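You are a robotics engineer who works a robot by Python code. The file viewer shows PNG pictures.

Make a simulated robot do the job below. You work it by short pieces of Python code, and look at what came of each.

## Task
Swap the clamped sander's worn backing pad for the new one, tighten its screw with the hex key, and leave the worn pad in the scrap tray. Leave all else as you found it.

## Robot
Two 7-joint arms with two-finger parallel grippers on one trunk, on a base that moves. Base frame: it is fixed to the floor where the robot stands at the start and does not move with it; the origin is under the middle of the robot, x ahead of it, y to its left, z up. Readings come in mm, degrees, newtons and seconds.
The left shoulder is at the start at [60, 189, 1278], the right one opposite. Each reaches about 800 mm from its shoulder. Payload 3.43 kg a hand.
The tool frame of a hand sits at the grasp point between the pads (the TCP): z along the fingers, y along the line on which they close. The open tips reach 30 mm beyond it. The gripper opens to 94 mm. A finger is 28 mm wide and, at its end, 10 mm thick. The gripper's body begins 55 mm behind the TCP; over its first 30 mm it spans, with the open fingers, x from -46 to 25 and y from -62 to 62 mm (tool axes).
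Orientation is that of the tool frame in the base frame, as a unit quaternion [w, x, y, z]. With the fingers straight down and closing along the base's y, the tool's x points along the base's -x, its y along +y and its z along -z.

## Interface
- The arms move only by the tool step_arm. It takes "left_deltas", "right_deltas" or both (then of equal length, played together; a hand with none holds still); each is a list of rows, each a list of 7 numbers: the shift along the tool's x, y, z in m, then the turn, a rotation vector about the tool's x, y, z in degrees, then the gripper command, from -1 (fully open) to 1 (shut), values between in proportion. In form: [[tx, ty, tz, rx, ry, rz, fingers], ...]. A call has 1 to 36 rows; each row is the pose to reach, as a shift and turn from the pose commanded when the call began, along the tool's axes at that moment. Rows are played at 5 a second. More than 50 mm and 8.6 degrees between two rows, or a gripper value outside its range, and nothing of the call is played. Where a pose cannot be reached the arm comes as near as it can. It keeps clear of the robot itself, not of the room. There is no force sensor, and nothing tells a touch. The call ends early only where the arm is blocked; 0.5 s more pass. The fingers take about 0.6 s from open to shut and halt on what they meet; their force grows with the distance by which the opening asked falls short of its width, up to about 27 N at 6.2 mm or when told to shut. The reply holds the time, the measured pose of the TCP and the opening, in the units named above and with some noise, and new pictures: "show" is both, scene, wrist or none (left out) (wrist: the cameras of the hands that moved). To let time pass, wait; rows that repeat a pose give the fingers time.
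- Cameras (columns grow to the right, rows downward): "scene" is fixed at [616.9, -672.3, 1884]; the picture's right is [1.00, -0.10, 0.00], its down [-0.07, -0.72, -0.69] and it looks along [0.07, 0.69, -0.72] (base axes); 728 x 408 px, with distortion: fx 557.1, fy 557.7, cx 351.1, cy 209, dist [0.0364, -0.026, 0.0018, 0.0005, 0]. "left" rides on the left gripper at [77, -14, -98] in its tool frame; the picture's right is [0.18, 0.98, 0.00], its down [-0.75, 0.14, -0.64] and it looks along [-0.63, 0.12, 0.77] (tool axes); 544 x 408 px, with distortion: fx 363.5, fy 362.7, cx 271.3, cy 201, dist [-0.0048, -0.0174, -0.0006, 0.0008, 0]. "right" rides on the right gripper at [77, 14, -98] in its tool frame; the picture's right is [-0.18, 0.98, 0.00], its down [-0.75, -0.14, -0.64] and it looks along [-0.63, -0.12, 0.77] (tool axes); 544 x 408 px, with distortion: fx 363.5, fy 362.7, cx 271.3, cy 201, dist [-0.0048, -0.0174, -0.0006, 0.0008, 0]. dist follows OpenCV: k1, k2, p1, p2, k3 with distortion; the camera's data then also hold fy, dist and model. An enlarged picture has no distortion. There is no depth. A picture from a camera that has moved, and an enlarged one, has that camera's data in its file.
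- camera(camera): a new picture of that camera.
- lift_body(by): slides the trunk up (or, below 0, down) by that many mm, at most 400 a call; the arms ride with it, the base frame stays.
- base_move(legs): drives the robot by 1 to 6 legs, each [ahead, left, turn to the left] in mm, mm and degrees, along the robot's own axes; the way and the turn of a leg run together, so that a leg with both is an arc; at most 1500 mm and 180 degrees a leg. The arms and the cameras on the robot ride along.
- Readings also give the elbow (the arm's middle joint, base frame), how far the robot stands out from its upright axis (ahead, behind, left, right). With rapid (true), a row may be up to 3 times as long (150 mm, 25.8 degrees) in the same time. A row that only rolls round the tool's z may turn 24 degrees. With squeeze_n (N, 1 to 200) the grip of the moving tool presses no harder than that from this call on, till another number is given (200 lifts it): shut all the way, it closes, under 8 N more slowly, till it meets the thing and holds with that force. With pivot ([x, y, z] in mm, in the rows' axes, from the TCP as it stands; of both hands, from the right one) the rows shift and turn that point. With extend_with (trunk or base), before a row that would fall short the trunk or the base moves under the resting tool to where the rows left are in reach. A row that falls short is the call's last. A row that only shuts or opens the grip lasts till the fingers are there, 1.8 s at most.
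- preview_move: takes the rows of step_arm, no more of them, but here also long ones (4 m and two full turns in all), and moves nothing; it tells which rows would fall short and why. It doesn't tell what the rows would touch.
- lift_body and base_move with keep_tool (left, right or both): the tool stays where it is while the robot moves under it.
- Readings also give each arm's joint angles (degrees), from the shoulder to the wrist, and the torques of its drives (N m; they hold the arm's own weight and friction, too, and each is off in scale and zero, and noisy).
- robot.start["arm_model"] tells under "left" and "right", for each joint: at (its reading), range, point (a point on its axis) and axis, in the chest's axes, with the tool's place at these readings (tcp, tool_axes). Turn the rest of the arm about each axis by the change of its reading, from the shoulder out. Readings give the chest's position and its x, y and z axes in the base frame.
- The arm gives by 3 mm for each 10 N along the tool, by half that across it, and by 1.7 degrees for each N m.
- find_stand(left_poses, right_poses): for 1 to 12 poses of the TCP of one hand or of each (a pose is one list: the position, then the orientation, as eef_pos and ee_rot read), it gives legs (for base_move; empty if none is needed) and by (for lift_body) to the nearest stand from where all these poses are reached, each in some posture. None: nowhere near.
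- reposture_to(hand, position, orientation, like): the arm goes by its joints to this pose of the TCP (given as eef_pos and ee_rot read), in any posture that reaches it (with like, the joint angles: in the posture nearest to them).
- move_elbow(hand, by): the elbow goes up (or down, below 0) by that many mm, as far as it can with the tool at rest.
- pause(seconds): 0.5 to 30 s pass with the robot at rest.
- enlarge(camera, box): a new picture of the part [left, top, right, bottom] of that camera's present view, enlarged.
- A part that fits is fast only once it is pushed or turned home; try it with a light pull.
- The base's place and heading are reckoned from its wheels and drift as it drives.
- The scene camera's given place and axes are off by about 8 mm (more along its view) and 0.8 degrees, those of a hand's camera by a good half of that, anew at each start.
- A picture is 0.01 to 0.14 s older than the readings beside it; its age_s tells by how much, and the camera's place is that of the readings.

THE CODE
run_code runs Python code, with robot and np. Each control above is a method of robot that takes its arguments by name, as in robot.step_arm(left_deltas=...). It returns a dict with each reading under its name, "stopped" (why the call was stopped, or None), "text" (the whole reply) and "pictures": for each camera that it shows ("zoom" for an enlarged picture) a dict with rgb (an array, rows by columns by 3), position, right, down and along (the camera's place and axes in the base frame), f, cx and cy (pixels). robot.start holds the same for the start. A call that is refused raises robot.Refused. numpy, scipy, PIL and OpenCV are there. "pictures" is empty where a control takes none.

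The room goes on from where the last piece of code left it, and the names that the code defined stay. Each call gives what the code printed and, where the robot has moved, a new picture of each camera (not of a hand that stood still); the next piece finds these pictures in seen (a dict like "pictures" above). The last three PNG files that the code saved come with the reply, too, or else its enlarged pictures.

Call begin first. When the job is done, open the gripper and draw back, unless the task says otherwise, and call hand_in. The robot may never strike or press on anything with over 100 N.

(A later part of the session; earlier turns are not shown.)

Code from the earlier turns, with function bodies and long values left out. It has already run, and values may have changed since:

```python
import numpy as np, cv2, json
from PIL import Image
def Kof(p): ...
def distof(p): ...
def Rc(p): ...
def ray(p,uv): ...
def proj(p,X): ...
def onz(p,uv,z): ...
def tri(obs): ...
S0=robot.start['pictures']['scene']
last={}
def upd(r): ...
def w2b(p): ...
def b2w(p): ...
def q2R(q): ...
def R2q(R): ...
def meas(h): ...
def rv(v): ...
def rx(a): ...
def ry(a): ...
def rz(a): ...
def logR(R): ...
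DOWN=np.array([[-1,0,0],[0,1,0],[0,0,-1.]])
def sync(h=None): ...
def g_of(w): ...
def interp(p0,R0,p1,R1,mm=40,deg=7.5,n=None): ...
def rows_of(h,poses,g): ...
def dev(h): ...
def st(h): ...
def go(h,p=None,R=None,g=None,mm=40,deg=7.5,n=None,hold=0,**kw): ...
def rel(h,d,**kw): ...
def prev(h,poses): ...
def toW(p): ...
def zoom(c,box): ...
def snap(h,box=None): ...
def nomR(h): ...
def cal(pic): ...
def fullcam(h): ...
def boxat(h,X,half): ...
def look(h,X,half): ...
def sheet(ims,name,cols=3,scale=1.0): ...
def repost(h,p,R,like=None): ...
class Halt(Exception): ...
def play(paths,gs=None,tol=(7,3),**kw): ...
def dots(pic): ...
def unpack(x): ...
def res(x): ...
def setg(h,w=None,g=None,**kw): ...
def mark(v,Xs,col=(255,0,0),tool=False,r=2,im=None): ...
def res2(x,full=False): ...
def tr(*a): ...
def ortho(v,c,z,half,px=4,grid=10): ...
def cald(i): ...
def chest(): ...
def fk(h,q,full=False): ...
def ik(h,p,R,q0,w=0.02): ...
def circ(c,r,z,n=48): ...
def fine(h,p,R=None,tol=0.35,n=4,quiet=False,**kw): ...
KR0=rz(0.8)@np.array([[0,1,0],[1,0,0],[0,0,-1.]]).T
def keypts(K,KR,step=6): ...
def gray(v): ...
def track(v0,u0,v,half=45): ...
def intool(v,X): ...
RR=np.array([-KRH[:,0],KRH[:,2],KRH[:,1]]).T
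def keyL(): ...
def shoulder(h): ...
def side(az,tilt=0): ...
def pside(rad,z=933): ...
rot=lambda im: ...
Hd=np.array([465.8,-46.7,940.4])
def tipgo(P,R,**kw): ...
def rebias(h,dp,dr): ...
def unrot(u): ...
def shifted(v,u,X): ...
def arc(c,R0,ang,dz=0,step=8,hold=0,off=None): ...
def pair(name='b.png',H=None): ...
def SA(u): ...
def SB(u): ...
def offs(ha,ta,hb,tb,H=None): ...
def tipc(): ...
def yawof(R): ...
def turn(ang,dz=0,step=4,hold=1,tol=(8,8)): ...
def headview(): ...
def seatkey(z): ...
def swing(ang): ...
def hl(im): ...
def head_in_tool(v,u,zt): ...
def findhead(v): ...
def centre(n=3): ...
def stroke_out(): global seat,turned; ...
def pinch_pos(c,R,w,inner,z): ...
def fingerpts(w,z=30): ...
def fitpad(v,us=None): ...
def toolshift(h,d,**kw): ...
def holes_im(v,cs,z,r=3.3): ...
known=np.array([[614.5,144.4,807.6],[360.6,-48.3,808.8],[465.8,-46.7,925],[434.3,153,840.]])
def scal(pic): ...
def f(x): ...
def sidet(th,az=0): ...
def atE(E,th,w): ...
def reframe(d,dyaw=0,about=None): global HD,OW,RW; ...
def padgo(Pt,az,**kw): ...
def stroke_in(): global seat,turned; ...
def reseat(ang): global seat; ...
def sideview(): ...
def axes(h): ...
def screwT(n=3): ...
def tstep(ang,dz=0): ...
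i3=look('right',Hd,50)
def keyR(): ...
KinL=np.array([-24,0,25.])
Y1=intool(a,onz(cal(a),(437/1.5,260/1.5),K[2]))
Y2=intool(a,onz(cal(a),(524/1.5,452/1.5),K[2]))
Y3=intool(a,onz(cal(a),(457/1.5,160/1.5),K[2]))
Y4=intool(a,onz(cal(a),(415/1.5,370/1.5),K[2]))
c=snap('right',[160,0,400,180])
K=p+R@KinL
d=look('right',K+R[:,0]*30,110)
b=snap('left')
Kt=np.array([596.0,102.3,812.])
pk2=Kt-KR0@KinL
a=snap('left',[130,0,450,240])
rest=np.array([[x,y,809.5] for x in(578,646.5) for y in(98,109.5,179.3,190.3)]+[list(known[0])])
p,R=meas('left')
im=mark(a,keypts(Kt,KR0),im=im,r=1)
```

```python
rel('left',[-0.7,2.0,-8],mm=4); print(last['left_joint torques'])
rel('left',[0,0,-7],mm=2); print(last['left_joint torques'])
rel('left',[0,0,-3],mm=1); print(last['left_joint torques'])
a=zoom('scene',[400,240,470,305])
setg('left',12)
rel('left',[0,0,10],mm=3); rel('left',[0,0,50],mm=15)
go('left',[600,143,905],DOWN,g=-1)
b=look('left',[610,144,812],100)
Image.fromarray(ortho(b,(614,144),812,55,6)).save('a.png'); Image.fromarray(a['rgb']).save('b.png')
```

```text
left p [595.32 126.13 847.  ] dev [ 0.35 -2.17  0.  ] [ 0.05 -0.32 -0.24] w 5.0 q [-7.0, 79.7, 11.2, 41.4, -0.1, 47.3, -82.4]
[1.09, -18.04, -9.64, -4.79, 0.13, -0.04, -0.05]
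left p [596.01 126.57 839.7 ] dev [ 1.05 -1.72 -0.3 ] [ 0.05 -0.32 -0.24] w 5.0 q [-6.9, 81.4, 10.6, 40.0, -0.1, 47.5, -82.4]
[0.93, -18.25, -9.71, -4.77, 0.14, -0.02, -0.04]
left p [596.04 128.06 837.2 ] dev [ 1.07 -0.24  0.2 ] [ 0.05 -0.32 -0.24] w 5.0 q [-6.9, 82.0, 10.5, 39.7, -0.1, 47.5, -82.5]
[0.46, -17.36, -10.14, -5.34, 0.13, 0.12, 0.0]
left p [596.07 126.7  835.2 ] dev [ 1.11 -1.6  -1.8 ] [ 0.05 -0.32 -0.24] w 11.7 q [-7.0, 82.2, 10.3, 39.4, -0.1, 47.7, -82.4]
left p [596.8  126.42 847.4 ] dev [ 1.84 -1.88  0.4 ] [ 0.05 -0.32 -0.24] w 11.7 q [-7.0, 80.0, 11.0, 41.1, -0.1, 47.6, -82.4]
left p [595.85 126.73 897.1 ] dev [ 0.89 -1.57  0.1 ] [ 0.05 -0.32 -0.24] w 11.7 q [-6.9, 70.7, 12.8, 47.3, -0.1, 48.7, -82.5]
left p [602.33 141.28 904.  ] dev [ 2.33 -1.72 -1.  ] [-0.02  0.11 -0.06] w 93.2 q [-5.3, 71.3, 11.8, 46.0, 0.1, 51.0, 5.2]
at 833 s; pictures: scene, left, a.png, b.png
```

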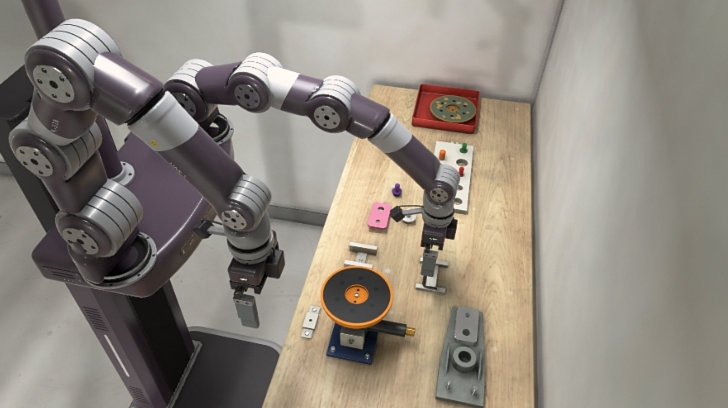

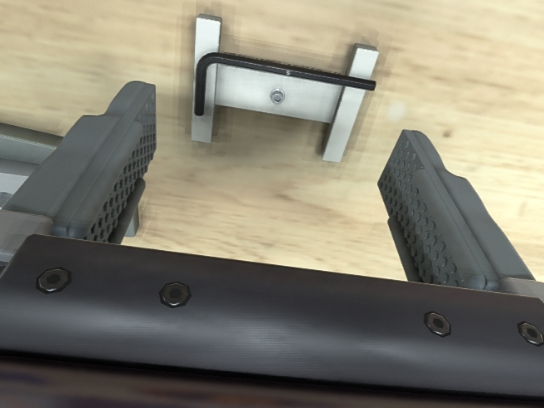

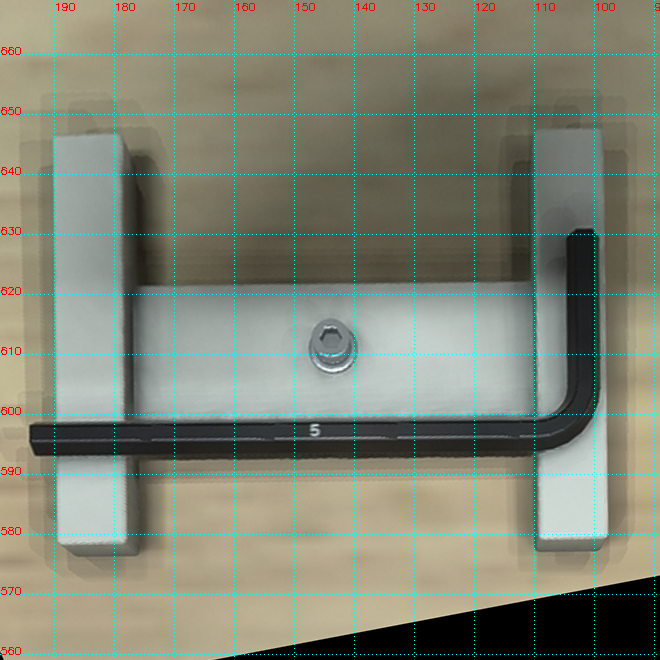

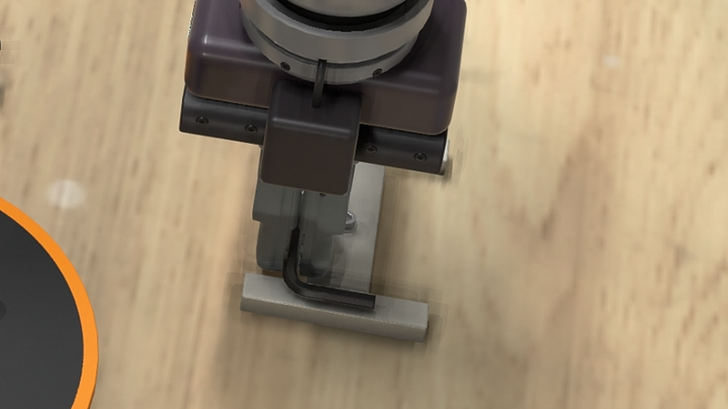

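```python
go('left',[520,170,1000],DOWN); go('left',[340,200,1120],DOWN)
go('right',[450,-60,1060],rz(108.4)@DOWN)
j3=look('right',Hd,50)
go('right',[330,-200,1120],DOWN)
upd(robot.pause(seconds=2))
fin=robot.camera(camera='scene')['pictures']['scene']
sheet([ortho(i3,Hd,939.8,20,12,grid=0),ortho(j3,Hd,939.8,20,12,grid=0)],'a.png',2)
sheet([S0['rgb'][60:408,260:560],fin['rgb'][60:408,260:560]],'b.png',2,2)
print(last['left_grip_width'],last['right_grip_width'])
```

```text
left p [520.55 169.55 997.7 ] dev [ 0.55 -0.45 -2.3 ] [-0.19 -0.26 -0.19] w 93.2 q [-2.8, 38.5, 24.0, 76.1, 0.1, 40.9, 2.5]
left p [ 340.22  199.51 1118.1 ] dev [ 0.22 -0.49 -1.9 ] [-0.08 -0.24 -0.3 ] w 93.2 q [1.6, -5.4, 28.7, 116.7, 0.2, 39.9, -2.0]
right p [ 448.31  -59.93 1060.6 ] dev [-1.69  0.07  0.6 ] [-0.41 -0.05  0.14] w 94.1 q [-18.0, 24.0, 22.8, 92.0, -0.4, 41.2, -90.2]
right p [ 329.3 -200.5 1119.9] dev [-0.7 -0.5 -0.1] [-0.28 -0.39 -0.06] w 94.1 q [2.9, -5.8, 25.9, 120.8, -0.4, 38.6, -2.6]
93.2 94.1
at 847 s; pictures: scene, left, a.png, b.png
```

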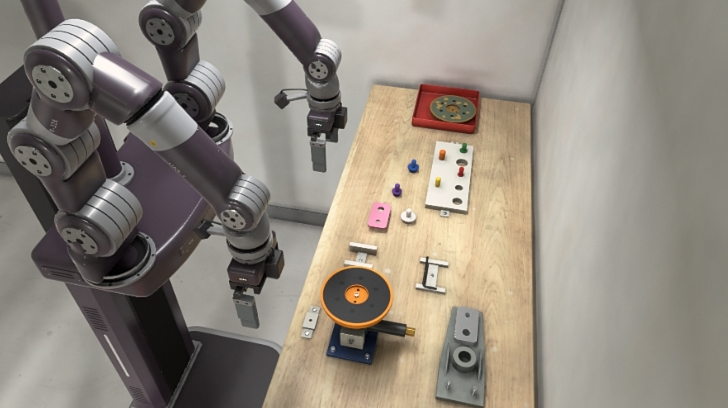

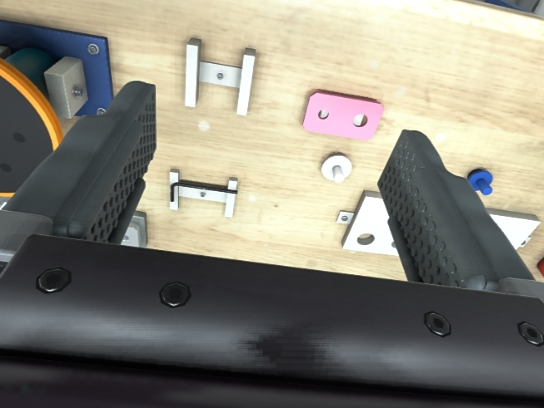

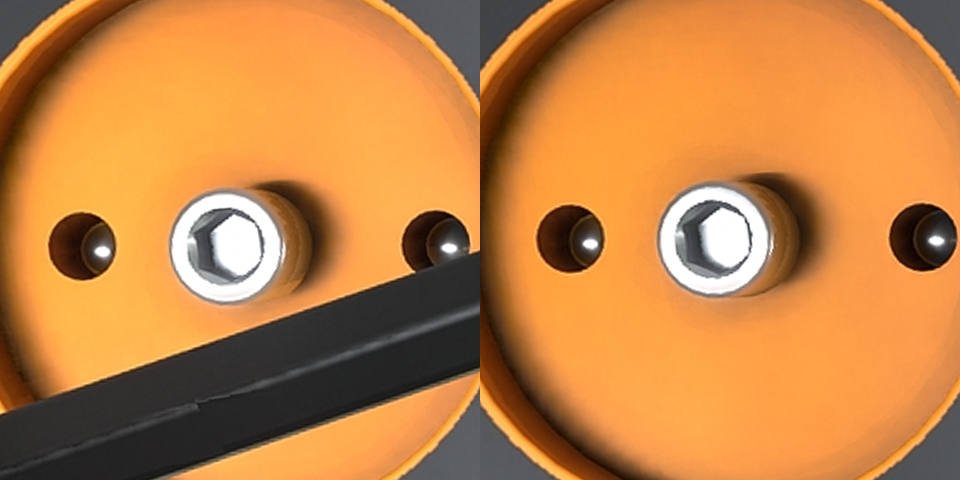

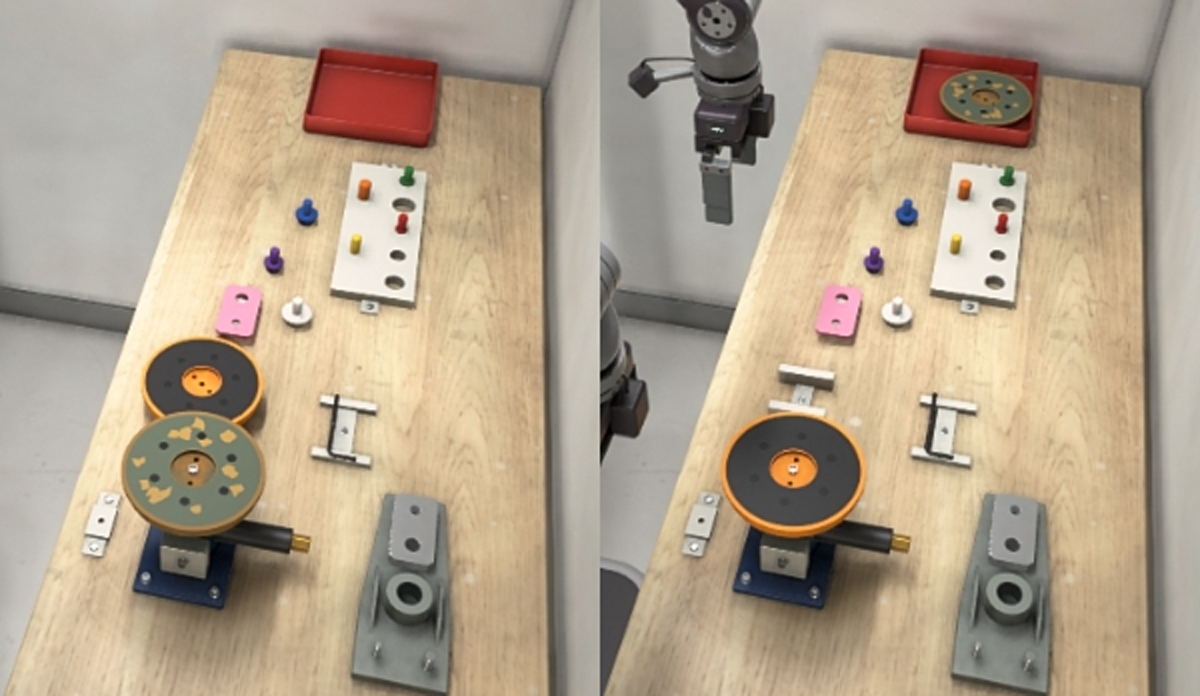

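```python
g0=gray(S0);g1=gray(fin)
for n,(x,y,h) in dict(pink=(380,214,13),white=(408,215,10),purple=(397,190,9),blue=(413,166,9),board=(450,178,30),bracket=(462,355,35),tray=(417,110,10),stand=(311,322,14)).items():
    t=g0[y-h:y+h,x-h:x+h]; w=g1[y-h-5:y+h+5,x-h-5:x+h+5]
    m=cv2.matchTemplate(cv2.resize(w,None,fx=4,fy=4,interpolation=cv2.INTER_CUBIC),cv2.resize(t,None,fx=4,fy=4,interpolation=cv2.INTER_CUBIC),cv2.TM_CCOEFF_NORMED)
    _,mx,_,(i,j)=cv2.minMaxLoc(m); print(n,(i/4-5,j/4-5),round(mx,2))
z=zoom('scene',[390,60,510,150])
```

```text
pink (0.0, 0.0) 0.96
white (0.0, 0.0) 1.0
purple (0.0, 0.0) 1.0
blue (0.0, 0.0) 1.0
board (0.0, 0.0) 1.0
bracket (0.0, 0.0) 1.0
tray (0.25, 0.0) 1.0
stand (0.0, 0.0) 0.95
at 847 s; pictures: 1163_zoom.png
```

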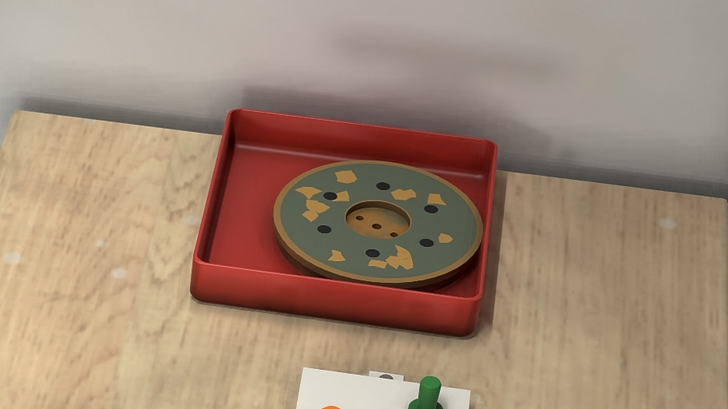

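Request:
hand_in()

```text
Handed in.
```

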